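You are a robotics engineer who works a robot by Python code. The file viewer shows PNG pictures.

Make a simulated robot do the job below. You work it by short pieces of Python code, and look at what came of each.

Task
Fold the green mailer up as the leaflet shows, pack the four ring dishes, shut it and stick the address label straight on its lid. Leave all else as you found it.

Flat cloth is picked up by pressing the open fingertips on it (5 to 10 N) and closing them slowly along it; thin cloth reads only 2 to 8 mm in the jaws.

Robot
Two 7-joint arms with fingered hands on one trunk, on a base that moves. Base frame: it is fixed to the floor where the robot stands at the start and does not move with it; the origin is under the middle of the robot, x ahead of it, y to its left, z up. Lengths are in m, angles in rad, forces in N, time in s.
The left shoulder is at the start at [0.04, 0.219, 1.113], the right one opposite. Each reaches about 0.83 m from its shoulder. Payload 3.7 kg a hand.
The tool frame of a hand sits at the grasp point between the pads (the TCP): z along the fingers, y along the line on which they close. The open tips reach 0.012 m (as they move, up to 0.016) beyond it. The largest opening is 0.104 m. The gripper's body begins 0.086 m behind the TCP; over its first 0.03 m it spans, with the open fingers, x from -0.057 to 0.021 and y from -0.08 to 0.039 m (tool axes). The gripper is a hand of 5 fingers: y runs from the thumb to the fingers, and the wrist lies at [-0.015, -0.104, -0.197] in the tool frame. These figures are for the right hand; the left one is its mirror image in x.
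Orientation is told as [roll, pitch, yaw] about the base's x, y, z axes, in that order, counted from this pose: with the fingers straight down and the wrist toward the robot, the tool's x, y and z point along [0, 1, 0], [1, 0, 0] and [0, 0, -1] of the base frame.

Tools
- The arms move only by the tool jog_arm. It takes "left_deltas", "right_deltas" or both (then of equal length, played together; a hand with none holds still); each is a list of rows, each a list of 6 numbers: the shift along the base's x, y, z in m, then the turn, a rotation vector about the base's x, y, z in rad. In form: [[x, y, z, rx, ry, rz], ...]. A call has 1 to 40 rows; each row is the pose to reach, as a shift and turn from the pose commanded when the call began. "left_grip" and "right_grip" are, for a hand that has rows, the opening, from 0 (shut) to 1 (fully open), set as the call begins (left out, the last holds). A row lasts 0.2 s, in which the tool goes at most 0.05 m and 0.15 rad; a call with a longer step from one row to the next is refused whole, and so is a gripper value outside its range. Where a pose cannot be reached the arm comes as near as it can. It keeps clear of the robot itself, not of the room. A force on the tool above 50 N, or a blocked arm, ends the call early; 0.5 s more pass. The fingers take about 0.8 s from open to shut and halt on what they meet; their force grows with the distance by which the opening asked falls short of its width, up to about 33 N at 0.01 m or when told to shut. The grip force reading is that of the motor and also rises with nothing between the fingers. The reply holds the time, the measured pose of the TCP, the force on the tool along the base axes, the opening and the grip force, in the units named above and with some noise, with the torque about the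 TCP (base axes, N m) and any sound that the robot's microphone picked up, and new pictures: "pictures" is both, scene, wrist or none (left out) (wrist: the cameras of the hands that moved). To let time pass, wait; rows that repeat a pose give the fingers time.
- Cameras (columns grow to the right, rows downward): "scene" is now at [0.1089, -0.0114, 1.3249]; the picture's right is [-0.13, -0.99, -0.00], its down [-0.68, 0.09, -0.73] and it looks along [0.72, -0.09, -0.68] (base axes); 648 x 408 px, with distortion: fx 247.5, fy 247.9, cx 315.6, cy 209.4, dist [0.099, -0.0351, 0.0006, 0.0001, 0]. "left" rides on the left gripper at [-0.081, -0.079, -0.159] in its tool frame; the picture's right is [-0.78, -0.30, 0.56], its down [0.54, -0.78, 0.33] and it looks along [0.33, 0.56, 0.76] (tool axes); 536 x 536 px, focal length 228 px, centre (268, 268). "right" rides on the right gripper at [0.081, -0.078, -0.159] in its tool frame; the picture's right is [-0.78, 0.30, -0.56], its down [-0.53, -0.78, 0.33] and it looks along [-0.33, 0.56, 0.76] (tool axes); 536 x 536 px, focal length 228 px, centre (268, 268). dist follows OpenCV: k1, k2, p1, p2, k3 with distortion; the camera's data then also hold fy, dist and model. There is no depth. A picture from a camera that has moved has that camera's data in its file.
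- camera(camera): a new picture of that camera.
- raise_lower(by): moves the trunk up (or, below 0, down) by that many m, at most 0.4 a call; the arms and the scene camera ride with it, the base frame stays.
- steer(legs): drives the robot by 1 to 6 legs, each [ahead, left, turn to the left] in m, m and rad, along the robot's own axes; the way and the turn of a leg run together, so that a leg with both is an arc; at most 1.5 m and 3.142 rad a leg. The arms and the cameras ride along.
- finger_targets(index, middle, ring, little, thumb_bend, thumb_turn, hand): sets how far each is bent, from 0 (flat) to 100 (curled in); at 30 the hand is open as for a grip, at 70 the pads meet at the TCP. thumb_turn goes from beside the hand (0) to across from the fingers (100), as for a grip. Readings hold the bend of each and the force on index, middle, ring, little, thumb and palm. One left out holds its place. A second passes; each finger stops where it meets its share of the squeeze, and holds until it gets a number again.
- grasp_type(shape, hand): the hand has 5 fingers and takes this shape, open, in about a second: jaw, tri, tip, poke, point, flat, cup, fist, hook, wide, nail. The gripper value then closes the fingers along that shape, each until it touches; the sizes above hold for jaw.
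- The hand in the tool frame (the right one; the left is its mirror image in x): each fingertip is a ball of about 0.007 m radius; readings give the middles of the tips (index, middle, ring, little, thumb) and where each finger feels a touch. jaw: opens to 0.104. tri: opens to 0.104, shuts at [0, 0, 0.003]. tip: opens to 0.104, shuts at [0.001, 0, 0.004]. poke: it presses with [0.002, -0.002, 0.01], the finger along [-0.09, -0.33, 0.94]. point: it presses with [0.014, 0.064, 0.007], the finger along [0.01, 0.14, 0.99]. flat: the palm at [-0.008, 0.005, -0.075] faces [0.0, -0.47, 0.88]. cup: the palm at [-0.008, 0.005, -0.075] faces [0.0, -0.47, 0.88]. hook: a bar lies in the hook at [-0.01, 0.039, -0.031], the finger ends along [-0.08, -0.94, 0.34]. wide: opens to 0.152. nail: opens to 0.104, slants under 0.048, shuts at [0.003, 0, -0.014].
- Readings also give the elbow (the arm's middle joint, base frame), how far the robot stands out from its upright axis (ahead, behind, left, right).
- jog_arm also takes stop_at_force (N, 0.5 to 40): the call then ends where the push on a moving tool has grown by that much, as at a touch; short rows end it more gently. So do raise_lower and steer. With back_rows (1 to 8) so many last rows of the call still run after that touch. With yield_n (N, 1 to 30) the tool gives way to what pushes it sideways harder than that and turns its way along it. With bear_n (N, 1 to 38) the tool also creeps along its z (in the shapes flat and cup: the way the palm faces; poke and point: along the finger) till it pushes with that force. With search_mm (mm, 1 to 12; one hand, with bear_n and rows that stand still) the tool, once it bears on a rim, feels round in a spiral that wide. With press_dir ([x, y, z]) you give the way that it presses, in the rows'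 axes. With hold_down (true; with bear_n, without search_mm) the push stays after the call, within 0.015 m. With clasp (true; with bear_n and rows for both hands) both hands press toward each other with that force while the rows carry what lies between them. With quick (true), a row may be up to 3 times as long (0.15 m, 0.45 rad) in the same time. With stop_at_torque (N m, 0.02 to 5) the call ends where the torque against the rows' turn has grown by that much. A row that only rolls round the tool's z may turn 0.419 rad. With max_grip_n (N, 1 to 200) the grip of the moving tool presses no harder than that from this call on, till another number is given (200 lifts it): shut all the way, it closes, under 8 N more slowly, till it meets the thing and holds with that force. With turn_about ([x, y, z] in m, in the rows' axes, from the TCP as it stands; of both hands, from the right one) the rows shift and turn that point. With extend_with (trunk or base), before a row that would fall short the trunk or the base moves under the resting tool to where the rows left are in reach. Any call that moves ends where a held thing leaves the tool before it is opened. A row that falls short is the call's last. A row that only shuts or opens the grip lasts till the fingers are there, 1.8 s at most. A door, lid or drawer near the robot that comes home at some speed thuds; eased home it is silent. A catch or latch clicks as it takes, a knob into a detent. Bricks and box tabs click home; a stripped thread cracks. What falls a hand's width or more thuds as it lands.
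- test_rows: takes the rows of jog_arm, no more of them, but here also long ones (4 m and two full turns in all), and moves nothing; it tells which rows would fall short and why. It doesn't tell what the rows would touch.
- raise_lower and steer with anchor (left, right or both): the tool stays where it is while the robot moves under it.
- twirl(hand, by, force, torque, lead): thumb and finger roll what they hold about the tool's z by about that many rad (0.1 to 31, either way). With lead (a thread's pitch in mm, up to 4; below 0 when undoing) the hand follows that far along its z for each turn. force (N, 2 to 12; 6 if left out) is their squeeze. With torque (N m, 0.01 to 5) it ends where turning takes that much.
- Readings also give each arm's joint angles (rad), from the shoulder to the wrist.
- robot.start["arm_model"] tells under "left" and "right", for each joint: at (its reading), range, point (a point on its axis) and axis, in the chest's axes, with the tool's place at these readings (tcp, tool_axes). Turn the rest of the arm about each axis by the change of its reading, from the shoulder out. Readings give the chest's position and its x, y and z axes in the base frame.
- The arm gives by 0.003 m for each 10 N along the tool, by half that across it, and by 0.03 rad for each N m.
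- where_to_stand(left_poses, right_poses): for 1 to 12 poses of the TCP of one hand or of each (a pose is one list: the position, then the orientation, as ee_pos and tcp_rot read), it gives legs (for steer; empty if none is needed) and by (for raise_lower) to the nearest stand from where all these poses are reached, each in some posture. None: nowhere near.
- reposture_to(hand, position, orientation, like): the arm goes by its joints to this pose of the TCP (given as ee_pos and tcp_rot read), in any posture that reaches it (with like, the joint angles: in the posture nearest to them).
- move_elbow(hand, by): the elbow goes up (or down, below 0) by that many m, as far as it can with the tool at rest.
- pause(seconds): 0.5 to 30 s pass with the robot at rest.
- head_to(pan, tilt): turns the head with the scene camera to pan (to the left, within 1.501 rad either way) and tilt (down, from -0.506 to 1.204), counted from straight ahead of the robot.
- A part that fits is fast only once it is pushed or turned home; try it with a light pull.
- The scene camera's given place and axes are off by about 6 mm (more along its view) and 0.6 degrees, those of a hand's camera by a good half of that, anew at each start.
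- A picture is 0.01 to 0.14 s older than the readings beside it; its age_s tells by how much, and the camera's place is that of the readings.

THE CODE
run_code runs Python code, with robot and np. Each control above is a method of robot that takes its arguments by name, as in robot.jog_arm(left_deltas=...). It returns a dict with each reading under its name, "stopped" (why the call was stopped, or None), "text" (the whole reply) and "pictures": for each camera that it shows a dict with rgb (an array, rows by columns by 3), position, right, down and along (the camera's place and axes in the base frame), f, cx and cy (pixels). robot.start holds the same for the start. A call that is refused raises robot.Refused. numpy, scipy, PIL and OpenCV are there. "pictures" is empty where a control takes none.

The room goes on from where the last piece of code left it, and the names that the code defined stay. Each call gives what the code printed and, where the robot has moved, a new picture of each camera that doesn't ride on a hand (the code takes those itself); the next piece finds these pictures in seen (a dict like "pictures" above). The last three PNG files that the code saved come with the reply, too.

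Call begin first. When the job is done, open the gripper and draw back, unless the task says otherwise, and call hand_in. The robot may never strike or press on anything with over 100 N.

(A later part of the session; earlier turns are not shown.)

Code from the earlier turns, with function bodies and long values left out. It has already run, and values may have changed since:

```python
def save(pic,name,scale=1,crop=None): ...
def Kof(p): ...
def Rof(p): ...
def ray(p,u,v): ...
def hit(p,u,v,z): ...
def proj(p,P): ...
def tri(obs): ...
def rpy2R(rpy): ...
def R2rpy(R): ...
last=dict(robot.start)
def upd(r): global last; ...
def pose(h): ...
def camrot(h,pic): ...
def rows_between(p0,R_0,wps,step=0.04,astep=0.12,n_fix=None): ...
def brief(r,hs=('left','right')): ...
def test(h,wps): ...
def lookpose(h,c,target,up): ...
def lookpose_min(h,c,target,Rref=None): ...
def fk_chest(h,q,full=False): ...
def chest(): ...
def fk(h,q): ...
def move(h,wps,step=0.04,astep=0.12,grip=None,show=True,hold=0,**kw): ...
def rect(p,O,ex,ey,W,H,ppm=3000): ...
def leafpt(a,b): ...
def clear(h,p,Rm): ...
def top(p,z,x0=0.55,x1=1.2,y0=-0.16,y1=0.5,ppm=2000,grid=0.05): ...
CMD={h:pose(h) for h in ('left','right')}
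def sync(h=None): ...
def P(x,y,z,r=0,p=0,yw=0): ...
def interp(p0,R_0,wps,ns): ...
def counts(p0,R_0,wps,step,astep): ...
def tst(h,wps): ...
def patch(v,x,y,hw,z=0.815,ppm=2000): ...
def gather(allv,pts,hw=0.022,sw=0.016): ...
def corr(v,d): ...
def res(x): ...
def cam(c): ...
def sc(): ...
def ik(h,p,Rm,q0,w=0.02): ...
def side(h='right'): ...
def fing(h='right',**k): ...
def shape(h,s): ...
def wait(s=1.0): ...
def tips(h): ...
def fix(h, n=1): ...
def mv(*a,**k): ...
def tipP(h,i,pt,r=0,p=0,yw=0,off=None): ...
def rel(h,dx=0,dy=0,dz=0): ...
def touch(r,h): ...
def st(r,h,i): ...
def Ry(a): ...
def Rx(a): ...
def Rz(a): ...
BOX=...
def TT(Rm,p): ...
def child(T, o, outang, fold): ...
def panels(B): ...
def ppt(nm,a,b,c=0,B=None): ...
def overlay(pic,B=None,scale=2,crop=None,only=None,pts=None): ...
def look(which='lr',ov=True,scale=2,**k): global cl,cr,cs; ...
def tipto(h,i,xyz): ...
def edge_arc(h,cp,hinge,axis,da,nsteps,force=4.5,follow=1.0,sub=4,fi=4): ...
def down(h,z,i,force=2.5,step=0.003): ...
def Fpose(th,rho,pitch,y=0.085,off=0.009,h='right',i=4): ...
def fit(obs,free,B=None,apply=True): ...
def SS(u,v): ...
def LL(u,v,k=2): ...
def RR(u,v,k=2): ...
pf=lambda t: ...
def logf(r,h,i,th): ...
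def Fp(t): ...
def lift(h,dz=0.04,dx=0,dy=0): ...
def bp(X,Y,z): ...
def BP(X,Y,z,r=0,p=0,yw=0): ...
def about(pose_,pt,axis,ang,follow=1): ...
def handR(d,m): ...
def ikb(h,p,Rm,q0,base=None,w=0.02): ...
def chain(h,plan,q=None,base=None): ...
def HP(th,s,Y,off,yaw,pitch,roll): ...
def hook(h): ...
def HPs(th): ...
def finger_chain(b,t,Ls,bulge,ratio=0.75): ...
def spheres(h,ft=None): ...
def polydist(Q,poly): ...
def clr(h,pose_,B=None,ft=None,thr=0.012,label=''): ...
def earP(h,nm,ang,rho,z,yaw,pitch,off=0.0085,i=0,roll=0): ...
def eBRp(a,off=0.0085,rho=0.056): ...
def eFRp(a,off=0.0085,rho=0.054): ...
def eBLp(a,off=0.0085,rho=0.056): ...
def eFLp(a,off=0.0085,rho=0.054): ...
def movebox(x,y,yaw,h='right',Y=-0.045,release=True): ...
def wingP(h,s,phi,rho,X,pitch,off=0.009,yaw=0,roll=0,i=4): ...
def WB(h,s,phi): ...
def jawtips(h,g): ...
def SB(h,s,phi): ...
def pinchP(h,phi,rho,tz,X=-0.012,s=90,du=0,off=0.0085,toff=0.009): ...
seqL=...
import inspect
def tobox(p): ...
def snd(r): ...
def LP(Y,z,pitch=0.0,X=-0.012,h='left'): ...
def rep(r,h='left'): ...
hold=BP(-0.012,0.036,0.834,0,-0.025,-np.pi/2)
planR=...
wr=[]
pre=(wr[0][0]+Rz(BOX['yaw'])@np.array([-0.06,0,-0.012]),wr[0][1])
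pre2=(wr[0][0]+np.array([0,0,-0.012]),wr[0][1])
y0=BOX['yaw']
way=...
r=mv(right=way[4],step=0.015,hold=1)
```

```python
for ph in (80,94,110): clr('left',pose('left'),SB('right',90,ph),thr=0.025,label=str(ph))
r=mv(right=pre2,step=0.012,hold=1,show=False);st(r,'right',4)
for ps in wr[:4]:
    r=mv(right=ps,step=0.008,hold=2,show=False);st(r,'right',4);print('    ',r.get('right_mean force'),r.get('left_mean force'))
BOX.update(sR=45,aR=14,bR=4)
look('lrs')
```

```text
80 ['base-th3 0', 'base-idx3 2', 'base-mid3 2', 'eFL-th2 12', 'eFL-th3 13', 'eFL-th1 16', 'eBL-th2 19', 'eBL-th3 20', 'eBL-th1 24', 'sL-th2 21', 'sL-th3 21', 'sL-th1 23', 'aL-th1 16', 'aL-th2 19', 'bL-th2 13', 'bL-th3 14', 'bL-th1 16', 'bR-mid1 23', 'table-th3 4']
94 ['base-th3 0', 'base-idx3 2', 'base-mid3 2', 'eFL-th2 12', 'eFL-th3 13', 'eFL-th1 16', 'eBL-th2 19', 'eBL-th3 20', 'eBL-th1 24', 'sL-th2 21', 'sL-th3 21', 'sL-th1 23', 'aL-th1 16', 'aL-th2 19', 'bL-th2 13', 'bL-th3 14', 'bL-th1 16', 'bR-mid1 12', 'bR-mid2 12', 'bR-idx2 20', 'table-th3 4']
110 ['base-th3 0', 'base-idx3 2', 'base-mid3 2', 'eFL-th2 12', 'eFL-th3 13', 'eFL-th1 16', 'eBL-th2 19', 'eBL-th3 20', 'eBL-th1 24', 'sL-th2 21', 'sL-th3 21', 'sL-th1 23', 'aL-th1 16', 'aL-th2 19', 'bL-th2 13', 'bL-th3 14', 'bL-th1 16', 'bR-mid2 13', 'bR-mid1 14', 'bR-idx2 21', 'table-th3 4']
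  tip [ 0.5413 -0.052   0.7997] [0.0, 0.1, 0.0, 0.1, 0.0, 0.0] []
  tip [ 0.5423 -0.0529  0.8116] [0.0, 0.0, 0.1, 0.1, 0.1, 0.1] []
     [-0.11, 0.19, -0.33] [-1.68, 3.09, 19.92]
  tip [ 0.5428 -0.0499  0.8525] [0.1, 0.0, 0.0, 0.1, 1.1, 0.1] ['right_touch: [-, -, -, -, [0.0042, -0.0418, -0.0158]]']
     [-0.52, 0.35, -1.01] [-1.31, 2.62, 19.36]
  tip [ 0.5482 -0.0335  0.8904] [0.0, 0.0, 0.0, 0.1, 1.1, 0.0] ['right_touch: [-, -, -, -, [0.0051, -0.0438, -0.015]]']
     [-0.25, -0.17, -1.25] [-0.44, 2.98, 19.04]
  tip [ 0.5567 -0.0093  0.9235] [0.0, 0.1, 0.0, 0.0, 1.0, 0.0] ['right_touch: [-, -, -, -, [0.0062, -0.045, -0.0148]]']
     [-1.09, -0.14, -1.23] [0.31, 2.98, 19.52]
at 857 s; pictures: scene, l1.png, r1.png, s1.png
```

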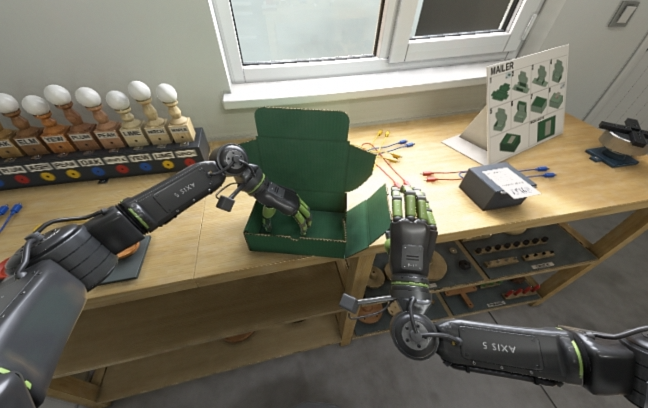

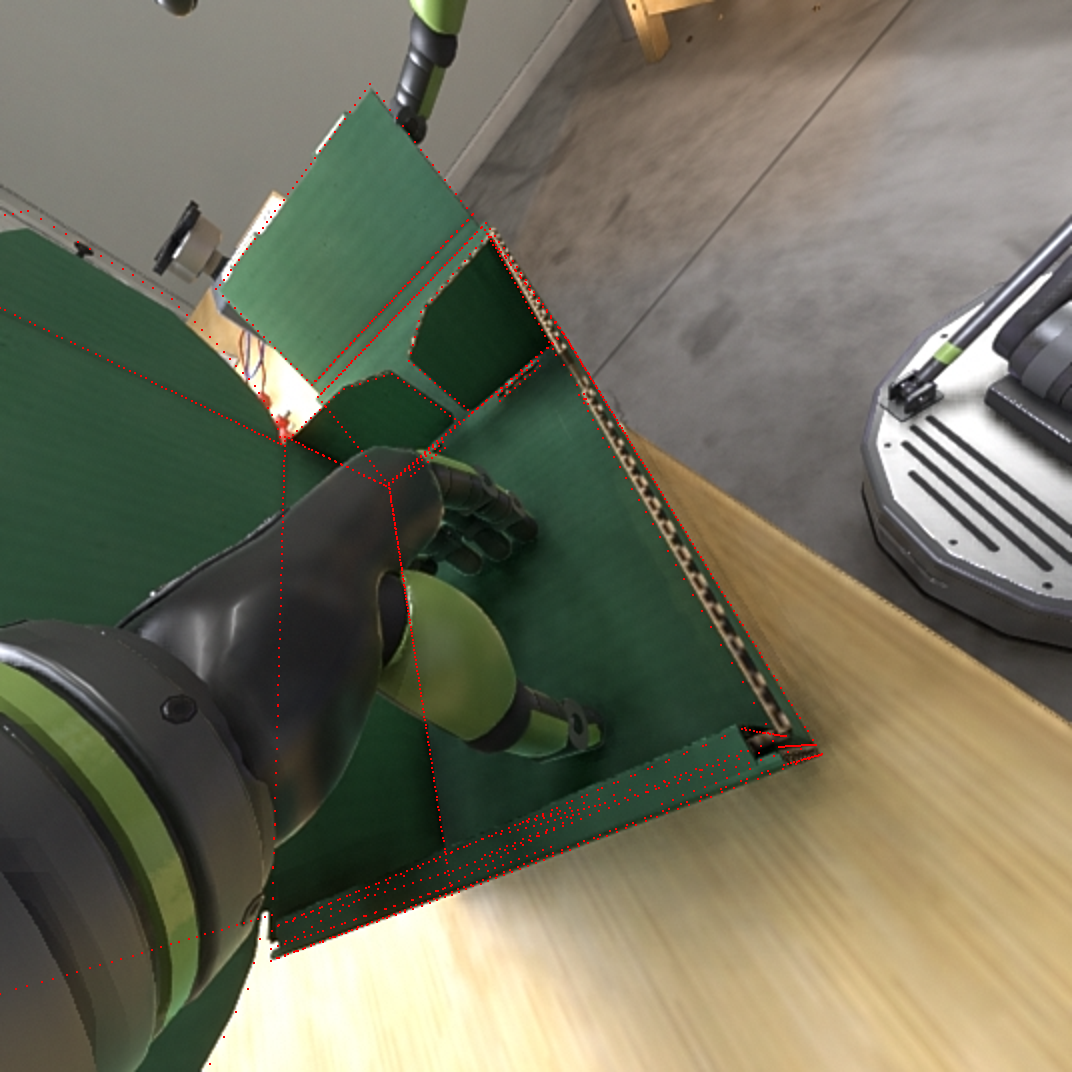

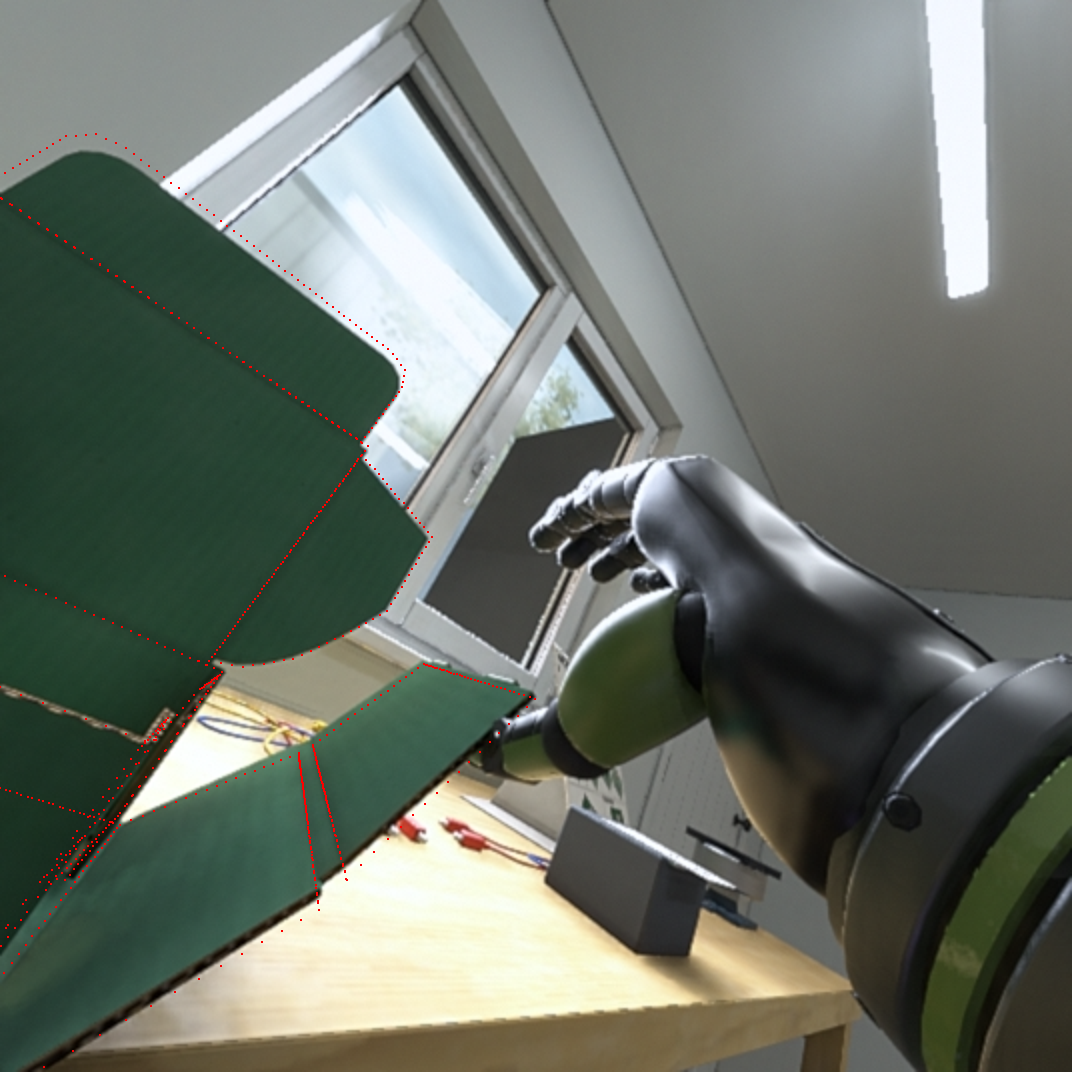

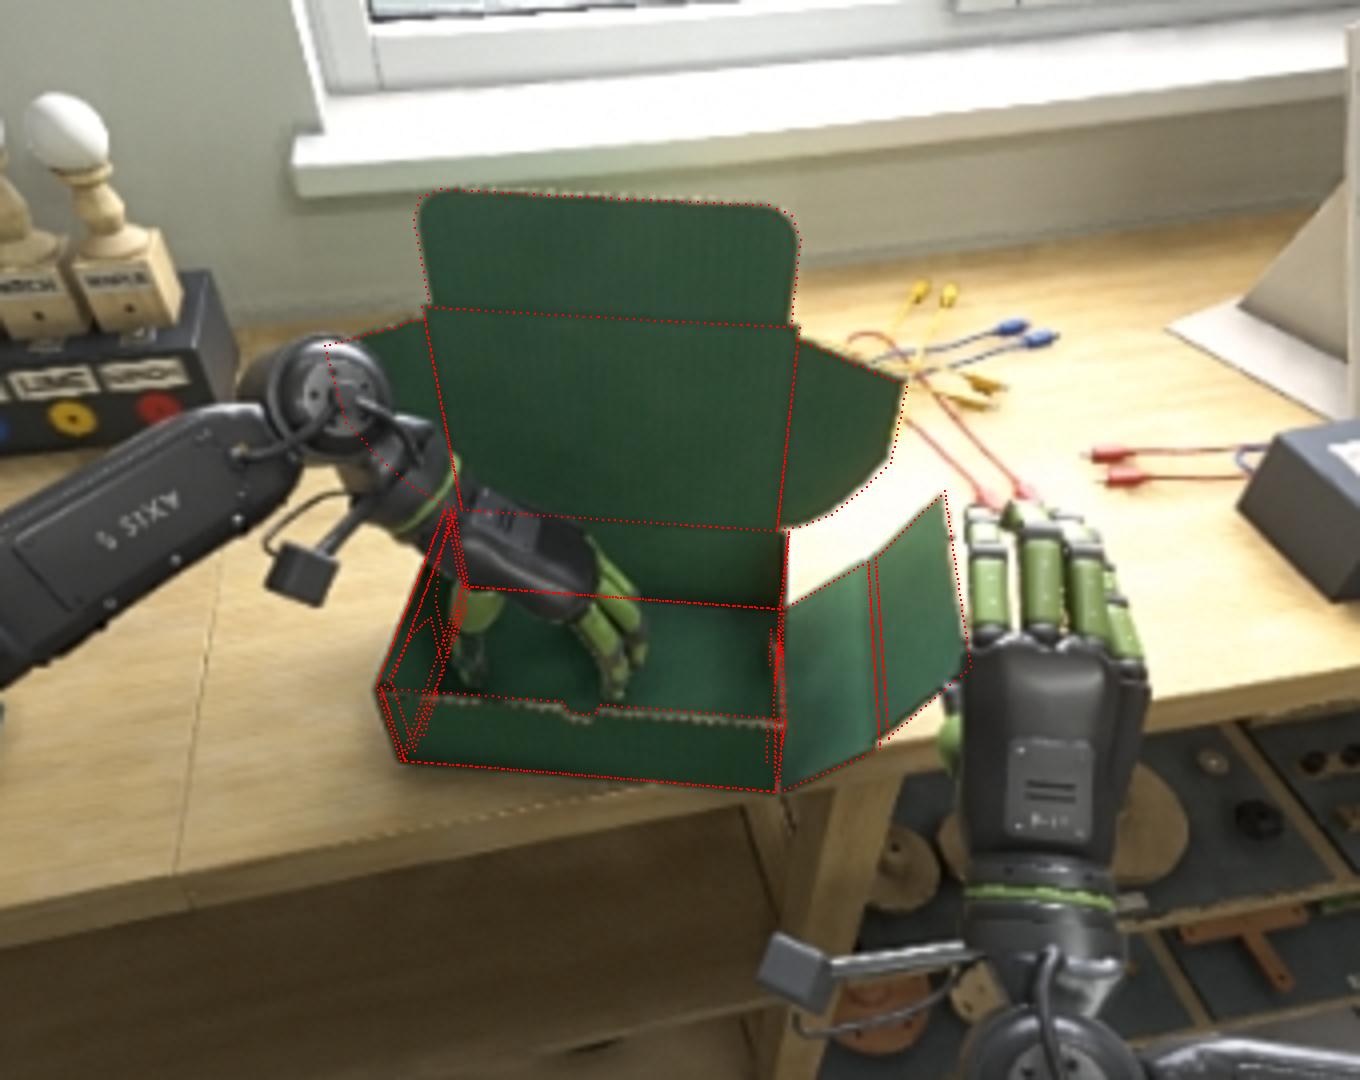

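```python
for a,ps in zip(planR[4:7],wr[4:7]):
    r=mv(right=ps,step=0.006,hold=2,show=False);st(r,'right',4);print('    ',a,r.get('right_mean force'),r.get('left_mean force'))
    if np.linalg.norm(r['right_mean force'])>3.5: break
BOX.update(sR=a[0],aR=a[1]*0.75,bR=a[1]*0.25)
look('lrs')
```

```text
tip [0.567  0.0228 0.9449] [0.1, 0.0, 0.1, 0.0, 0.8, 0.0] ['right_touch: [-, -, -, -, [0.0078, -0.0456, -0.0094]]']
     (60, 24, 0.052, -0.056) [-0.02, -0.43, -0.25] [-0.46, 0.41, 18.53]
  tip [0.5787 0.0603 0.9532] [0.0, 0.0, 0.0, 0.0, 0.9, 0.0] ['right_touch: [-, -, -, -, [0.0085, -0.0486, -0.0149]]']
     (75, 30, 0.052, -0.056) [-0.31, -0.88, -0.52] [-0.71, -0.74, 17.81]
  tip [0.5898 0.096  0.95  ] [0.0, 0.0, 0.1, 0.0, 1.7, 0.1] ['right_touch: [-, -, -, -, [0.0062, -0.0515, 0.0036]]']
     (88, 38, 0.052, -0.056) [-0.87, -2.05, 0.29] [-0.64, -0.53, 18.39]
at 864 s; pictures: scene, l1.png, r1.png, s1.png
```

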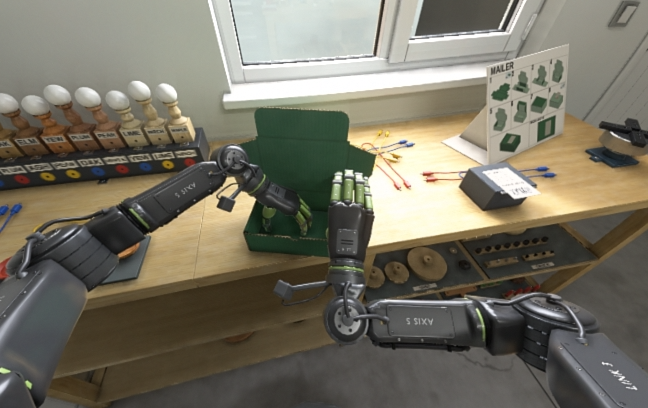

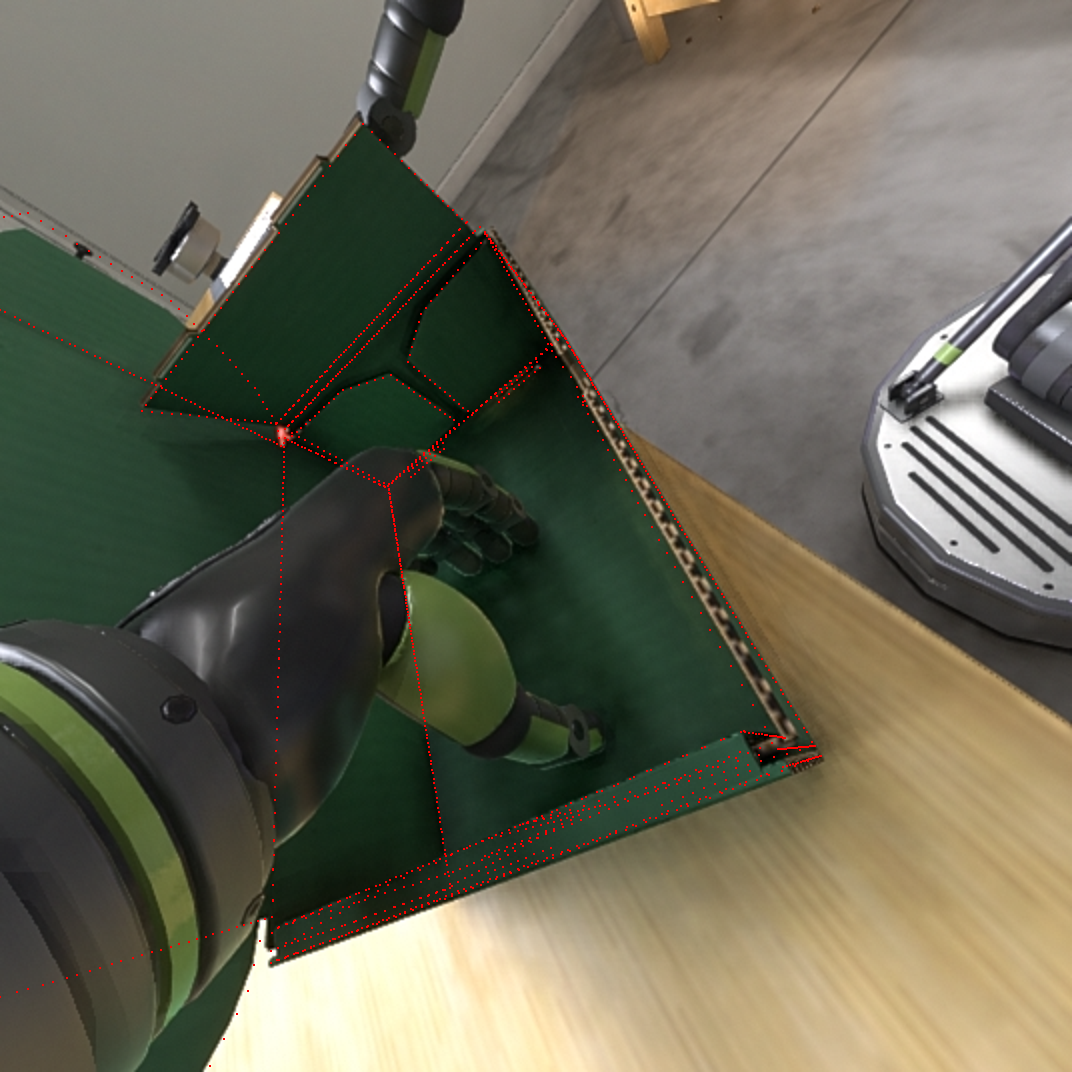

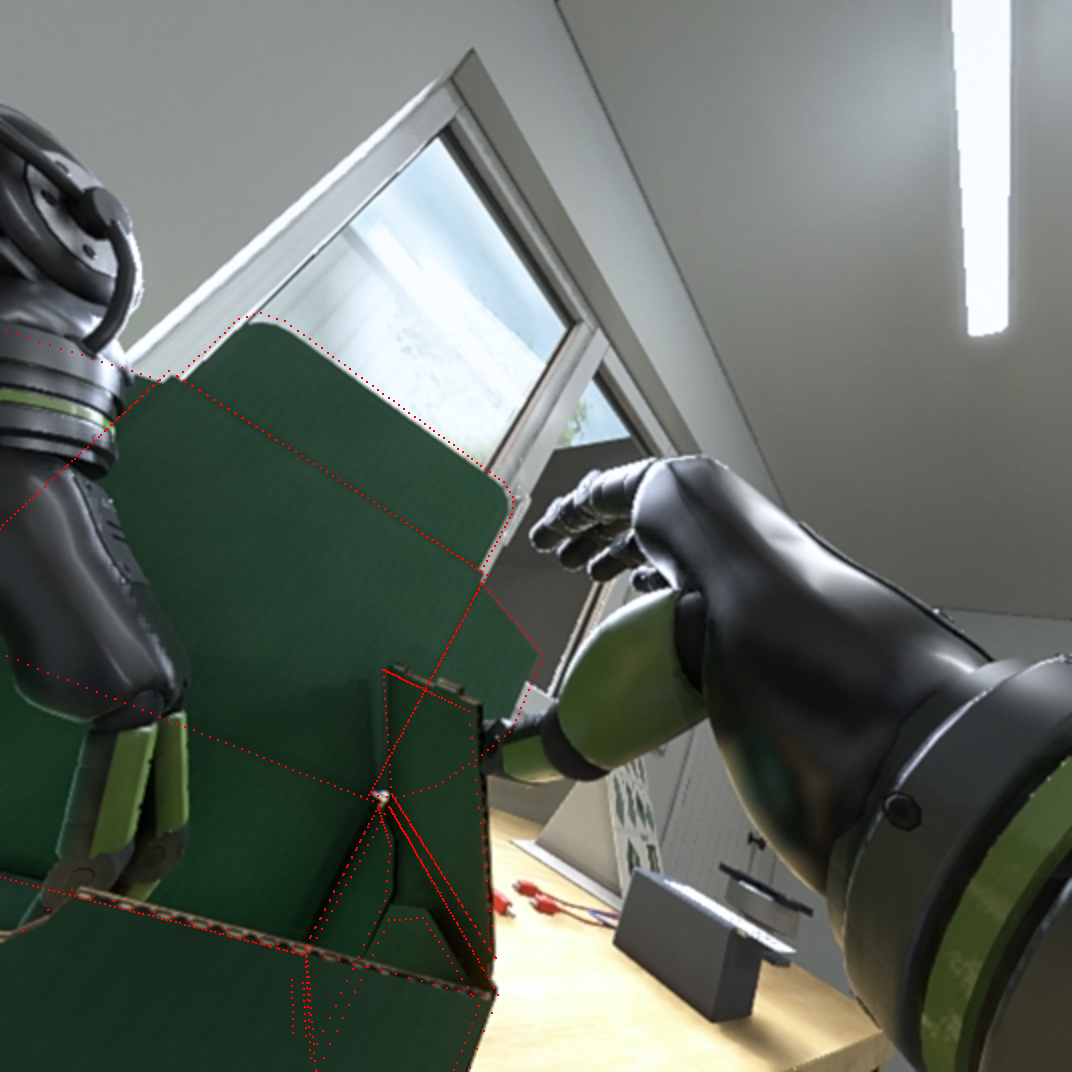

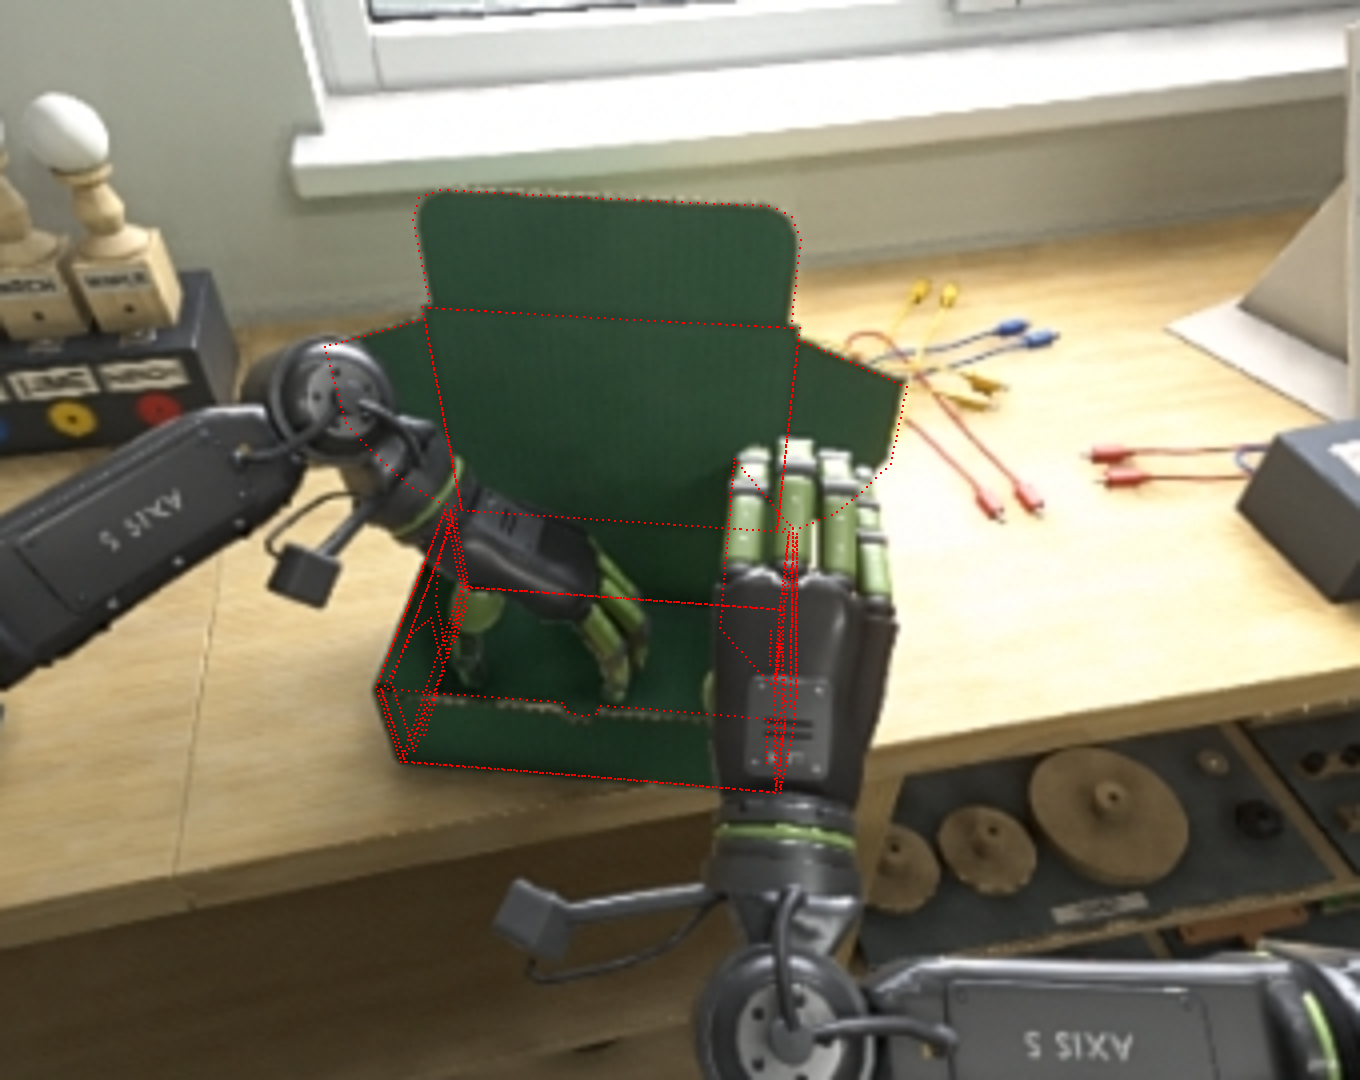

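```python
for a,ps in zip(planR[7:],wr[7:]):
    r=mv(right=ps,step=0.006,hold=2,show=False);st(r,'right',4);print('    ',a,r.get('right_mean force'),r.get('left_mean force'))
    if np.linalg.norm(r['right_mean force'])>6: break
back=[wr[8],wr[7],wingP('right',80,52,0.052,-0.056,-1.35),wingP('right',62,48,0.052,-0.056,-1.35)]
r=mv(right=back,step=0.008,hold=1,show=False);st(r,'right',4)
p,Rm=back[-1]
r=mv(right=(p+Rz(BOX['yaw'])@np.array([-0.05,-0.04,0.01]),Rm),step=0.015,hold=1,show=False)
BOX.update(sR=66,aR=52,bR=0)
look('lrs')
```

```text
tip [0.5958 0.1136 0.9415] [0.1, 0.0, 0.0, 0.1, 2.4, 0.0] ['right_touch: [-, -, -, -, [0.0042, -0.0539, 0.0027]]']
     (90, 55, 0.052, -0.056) [0.01, -2.06, 1.27] [-0.52, -0.94, 17.72]
  tip [0.5996 0.1245 0.9229] [0.0, 0.0, 0.0, 0.1, 1.6, 0.0] ['right_touch: [-, -, -, -, [0.0044, -0.0553, 0.0032]]']
     (90, 75, 0.052, -0.056) [-0.33, -0.93, 1.54] [-0.6, -1.06, 18.17]
  tip [0.5995 0.1309 0.9065] [0.0, 0.0, 0.0, 0.0, 1.7, 0.1] ['right_touch: [-, -, -, -, [0.0034, -0.0558, 0.0035]]']
     (90, 94, 0.052, -0.056) [-0.12, -1.08, 1.67] [-0.42, -1.0, 17.88]
  tip [0.5748 0.0512 0.9458] [0.0, 0.1, 0.0, 0.1, 0.1, 0.0] []
at 873 s; pictures: scene, l1.png, r1.png, s1.png
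```

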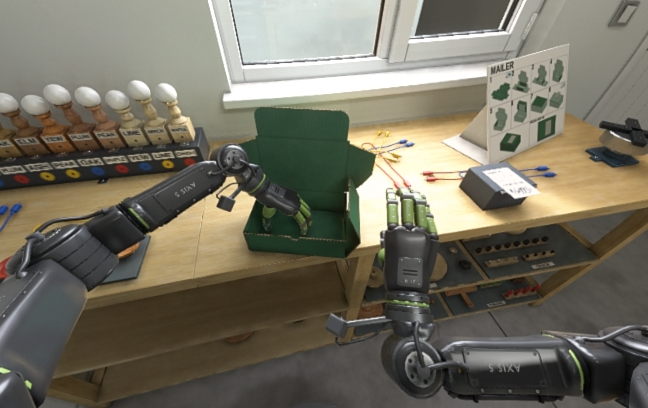

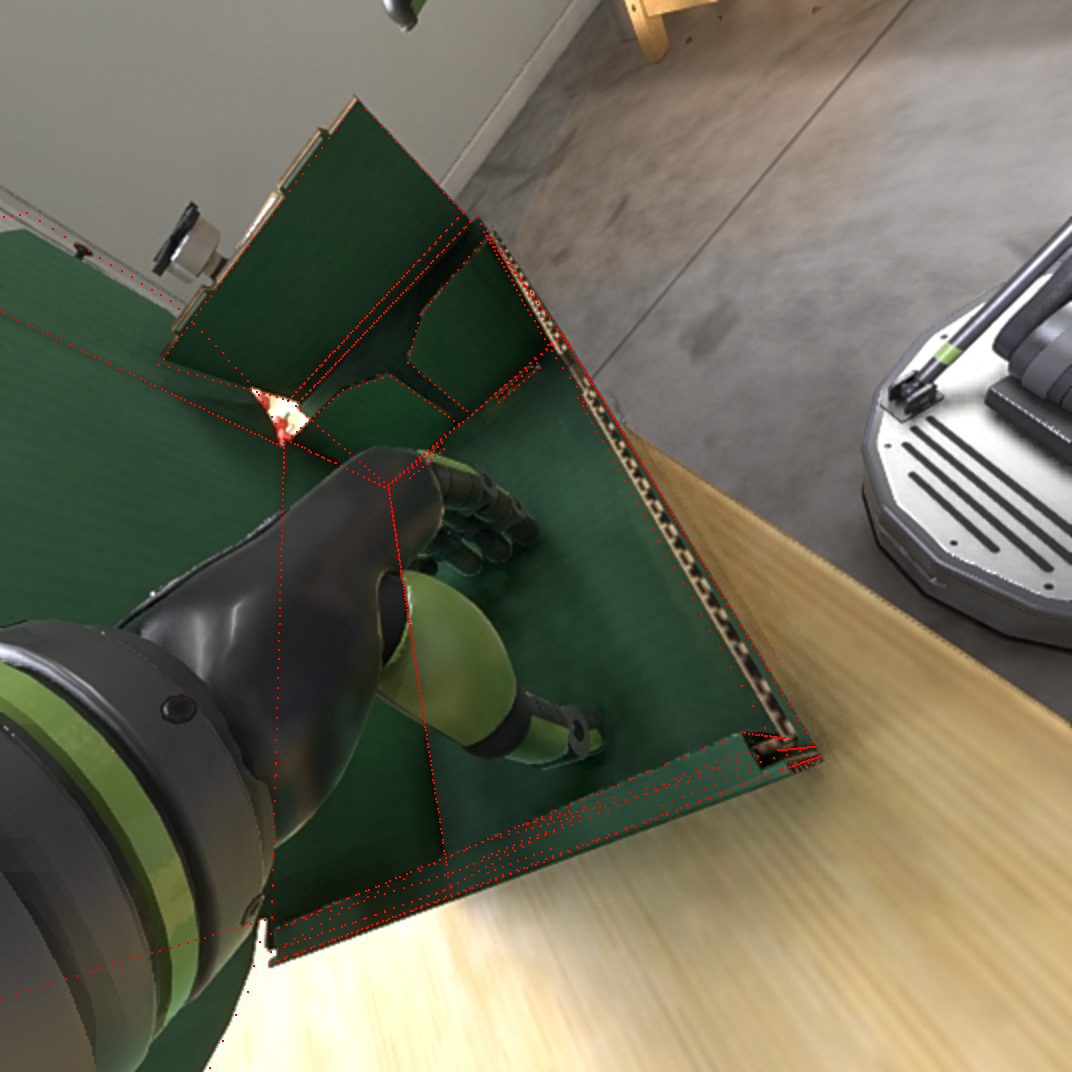

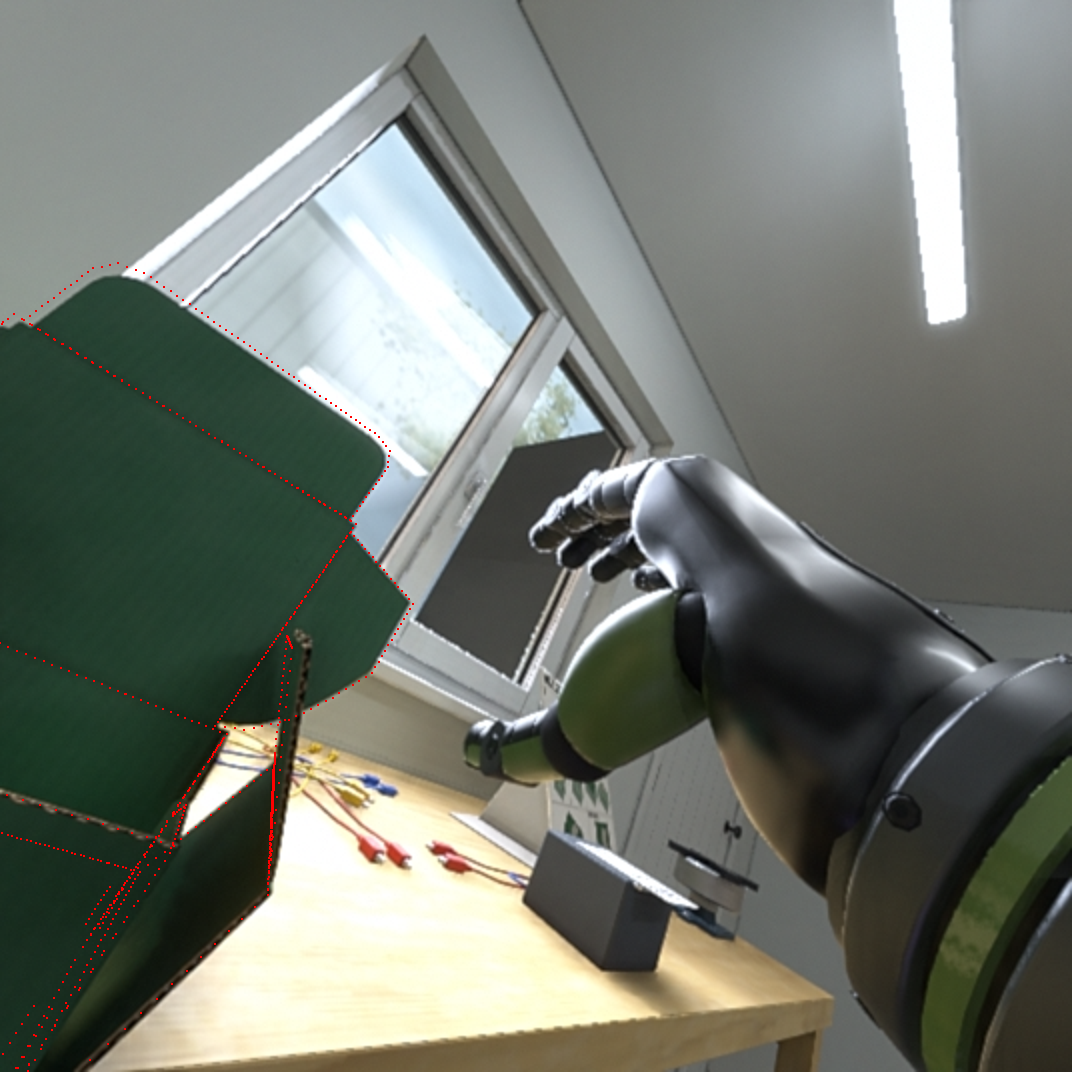

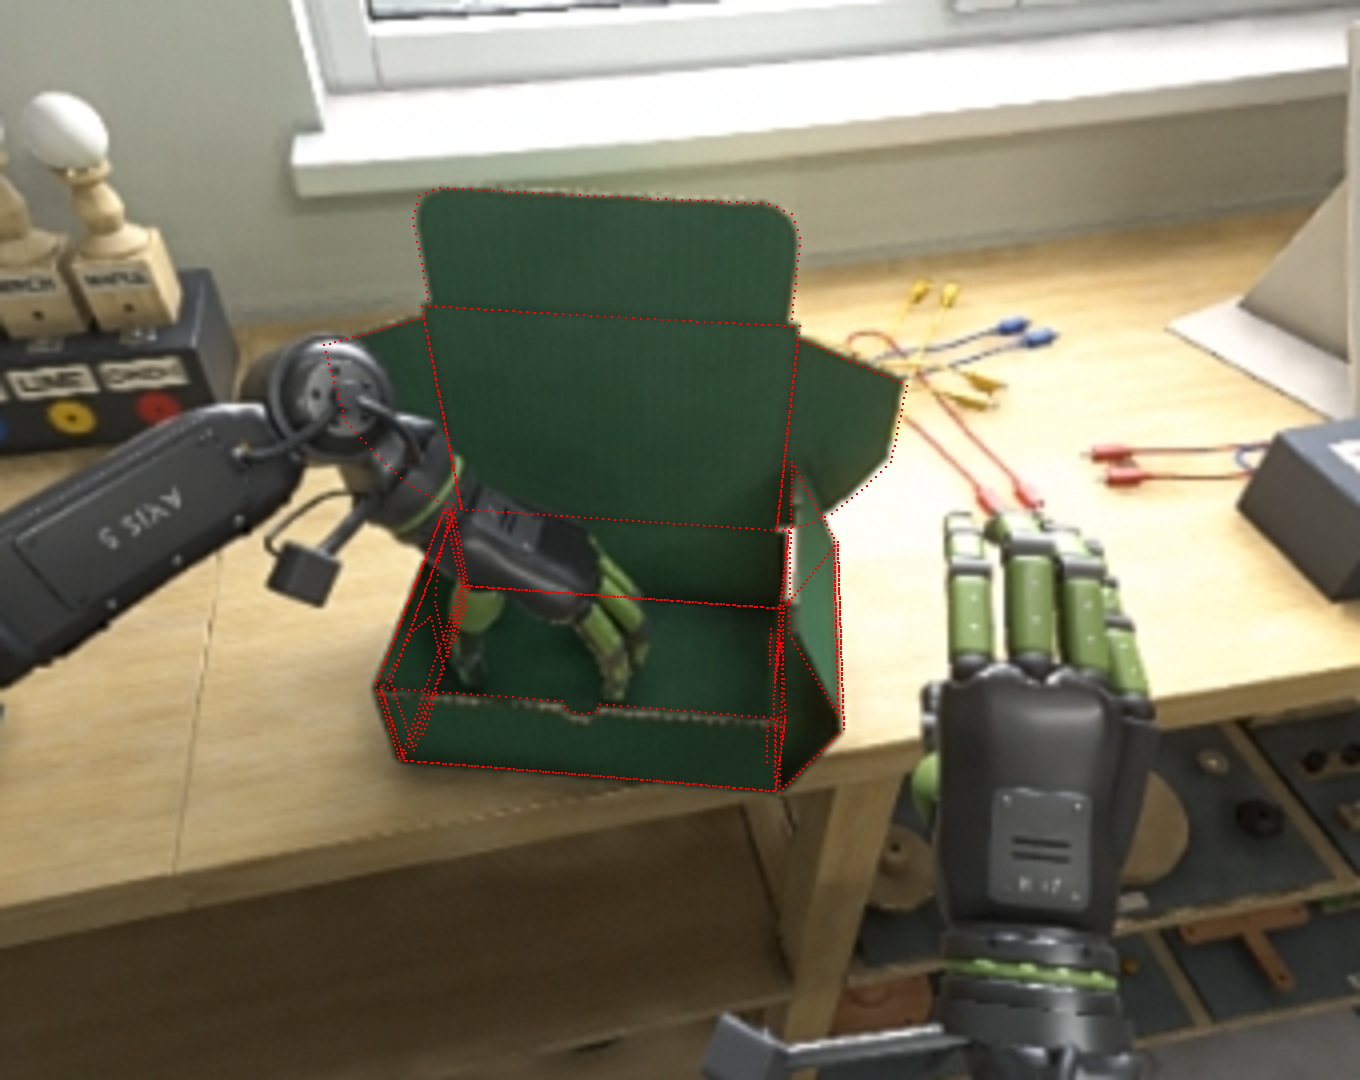

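```python
w1R,g1R,pt=pinchP('right',*seqL[0])
outw=Rz(BOX['yaw'])@np.array([0,-1.,0]);fw=Rz(BOX['yaw'])@np.array([1.,0,0])
w0R=(w1R[0]+0.075*outw,w1R[1]);upR=(w0R[0]-0.03*fw+np.array([0,0,0.07]),w1R[1])
full=[upR,w0R,w1R]+[pinchP('right',*a)[0] for a in seqL[1:]]+[LP(0.11,0.8385,0,h='right')]
print(last['right_joint angles'],pose('right')[0],upR[0])
tst('right',full)
for a in seqL:
    ps,g,pt=pinchP('right',*a);clr('right',ps,SB('right',90,a[0]),ft=jawtips('right',g),thr=0.008,label=str(a))
```

```text
[0.85, 0.684, -1.667, 2.332, -1.211, -1.674, 1.522] [0.522  0.0229 1.0038] [0.577  0.0131 0.9749]
every row is in reach
(58, 0.046, 0.052) ['eFR-th3 6', 'sR-th3 1', 'bR-idx3 -0', 'bR-mid3 -0', 'bR-ring3 4']
(72, 0.046, 0.052) ['eFR-th3 6', 'sR-th3 1', 'bR-idx3 -0', 'bR-mid3 -0', 'bR-ring3 4']
(86, 0.046, 0.052) ['eFR-th3 6', 'sR-th3 0', 'bR-mid3 -0', 'bR-idx3 -0', 'bR-ring3 4']
(100, 0.046, 0.052) ['eFR-th3 5', 'sR-th3 0', 'bR-idx3 -0', 'bR-mid3 -0', 'bR-ring3 4']
(114, 0.046, 0.05) ['eFR-th3 5', 'sR-th3 0', 'bR-mid3 -0', 'bR-idx3 -0', 'bR-ring3 4']
(128, 0.046, 0.046) ['eFR-th3 5', 'sR-th3 0', 'bR-idx3 -0', 'bR-mid3 -0', 'bR-ring3 3']
(141, 0.046, 0.042) ['eFR-th3 5', 'sR-th3 0', 'bR-mid3 -0', 'bR-idx3 -0', 'bR-ring3 3']
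(153, 0.045, 0.038) ['eFR-th3 5', 'sR-th3 0', 'bR-mid3 -0', 'bR-idx3 -0', 'bR-ring3 3']
(163, 0.044, 0.035) ['eFR-th3 5', 'sR-th3 0', 'bR-idx3 0', 'bR-mid3 0', 'bR-ring3 2']
(172, 0.043, 0.033) ['eFR-th3 5', 'sR-th3 0', 'aR-lit2 6', 'bR-mid3 0', 'bR-idx3 0', 'bR-ring3 2']
(180, 0.042, 0.033) ['eFR-idx3 3', 'eFR-mid3 3', 'eFR-th3 5', 'eBR-ring3 4', 'eBR-lit3 4', 'eBR-mid3 4', 'sR-th3 0', 'sR-mid3 8', 'sR-idx3 8', 'aR-lit2 3', 'aR-lit3 5', 'bR-mid3 0', 'bR-idx3 0', 'bR-lit3 1']
at 873 s; pictures: scene
```

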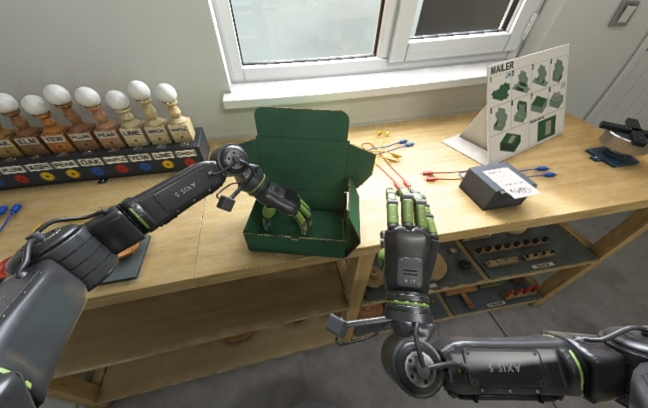

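```python
r=mv(right=[upR],rg=g1R,step=0.02,astep=0.08)
print(last['right_joint angles'],last['right_elbow'])
tst('right',full[1:])
look('s')
```

```text
t=879.7 stopped=None
 right p=[0.578  0.0125 0.9742] rpy=[-0.006 -0.854  1.274] F=[ 1.3 -0.1  1.2] w=0.0603
[0.845, 0.726, -0.74, 1.457, -0.735, 1.143, 1.819] [0.2407, -0.2248, 0.9786]
every row is in reach
at 880 s; pictures: scene, s1.png
```

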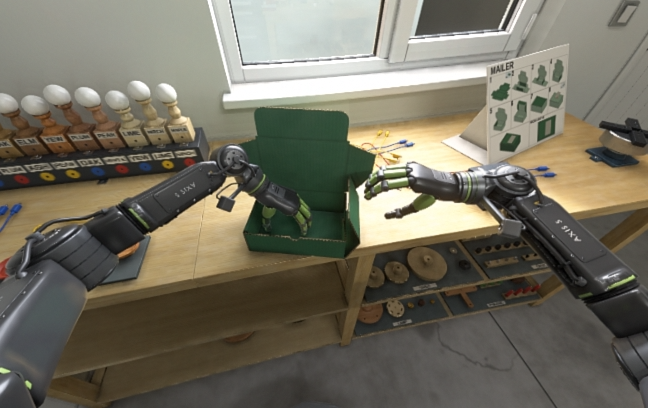

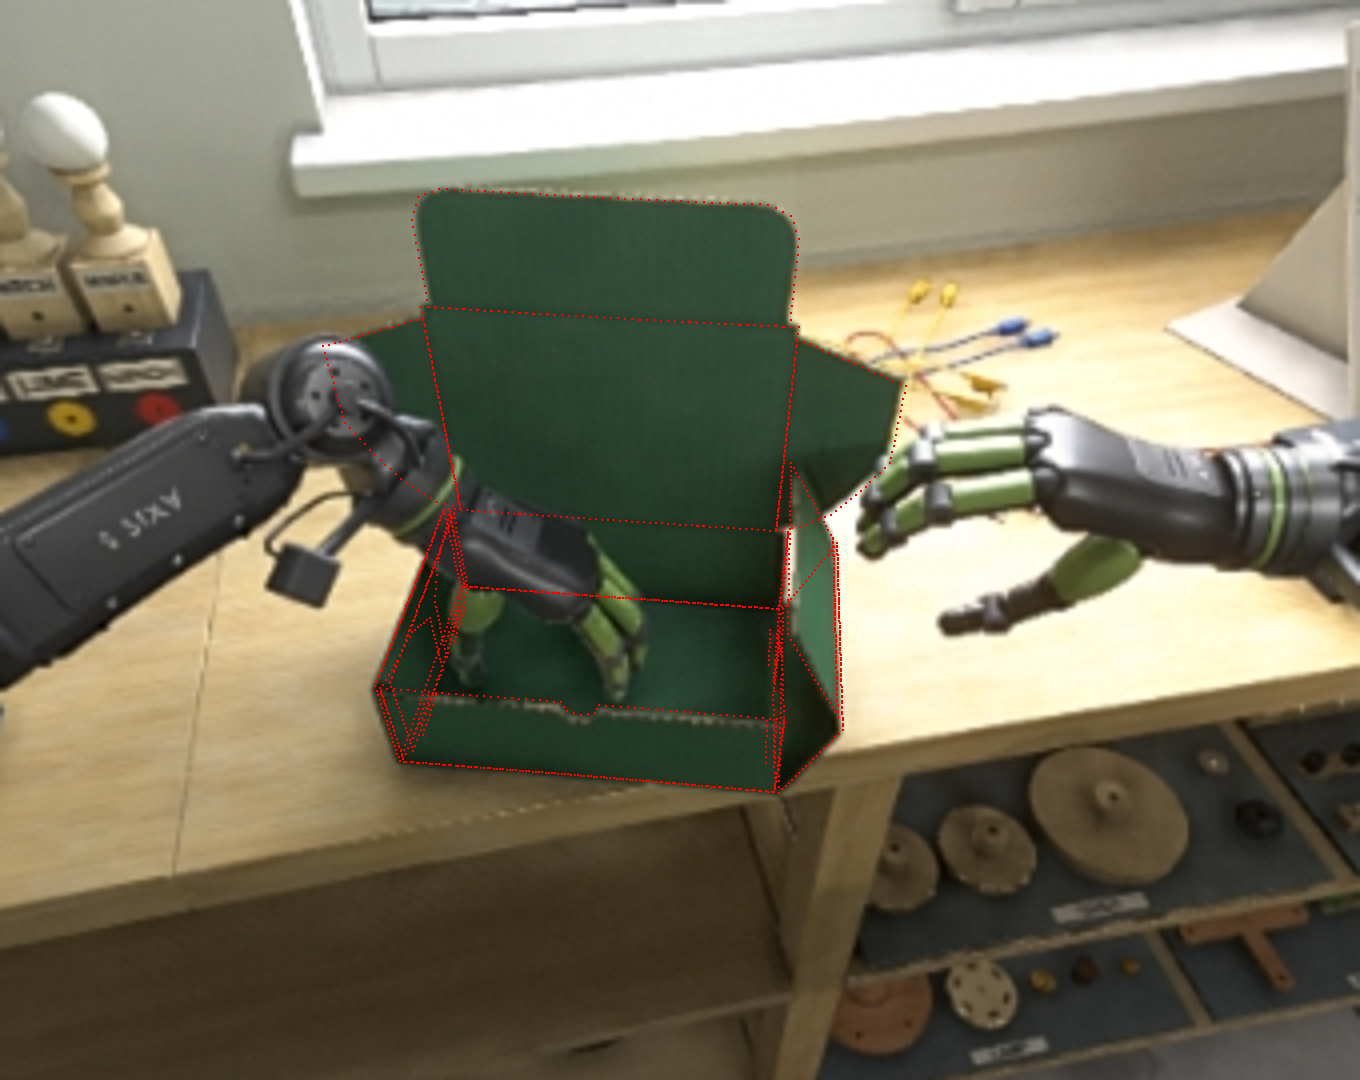

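```python
r=mv(right=[w0R],step=0.015,hold=1,show=False);fix('right')
r=mv(right=[w1R],step=0.007,hold=2,show=False);rep(r,'right')
for a in seqL[1:5]:
    ps,g,pt=pinchP('right',*a)
    r=mv(right=ps,rg=g,step=0.005,astep=0.05,hold=2,show=False);rep(r,'right')
    if np.linalg.norm(r['right_mean force'])>8: break
BOX.update(sR=90,aR=92,bR=a[0]-92)
look('ls')
```

```text
f [ 0.0014 -0.0783  0.9334] th [-0.0103 -0.1288  0.8751] [0.0, 0.6, 0.1, 0.0, 0.3, 0.0] F [ 0.1 -0.7  0.4] w 0.0605
   f [ 0.0011 -0.0715  0.9204] th [-0.0093 -0.129   0.8745] [0.1, 1.3, 0.0, 0.0, 0.2, 0.0] F [ 0.  -0.2  1.2] w 0.0587
   f [ 0.0022 -0.0676  0.9087] th [-0.0104 -0.1282  0.8749] [0.0, 1.5, 0.0, 0.0, 1.5, 0.1] F [ 0.5 -1.8  1.6] w 0.0536
   f [ 0.0009 -0.0662  0.8968] th [-0.0093 -0.127   0.8765] [0.0, 1.9, 0.1, 0.1, 1.6, 0.1] F [ 0.  -1.8  2.9] w 0.0503
   f [ 0.0018 -0.0664  0.8852] th [-0.0096 -0.1269  0.8737] [0.1, 1.7, 0.0, 0.1, 1.7, 0.0] F [-0.7 -2.3  3.2] w 0.0463
at 891 s; pictures: scene, l1.png, s1.png
```

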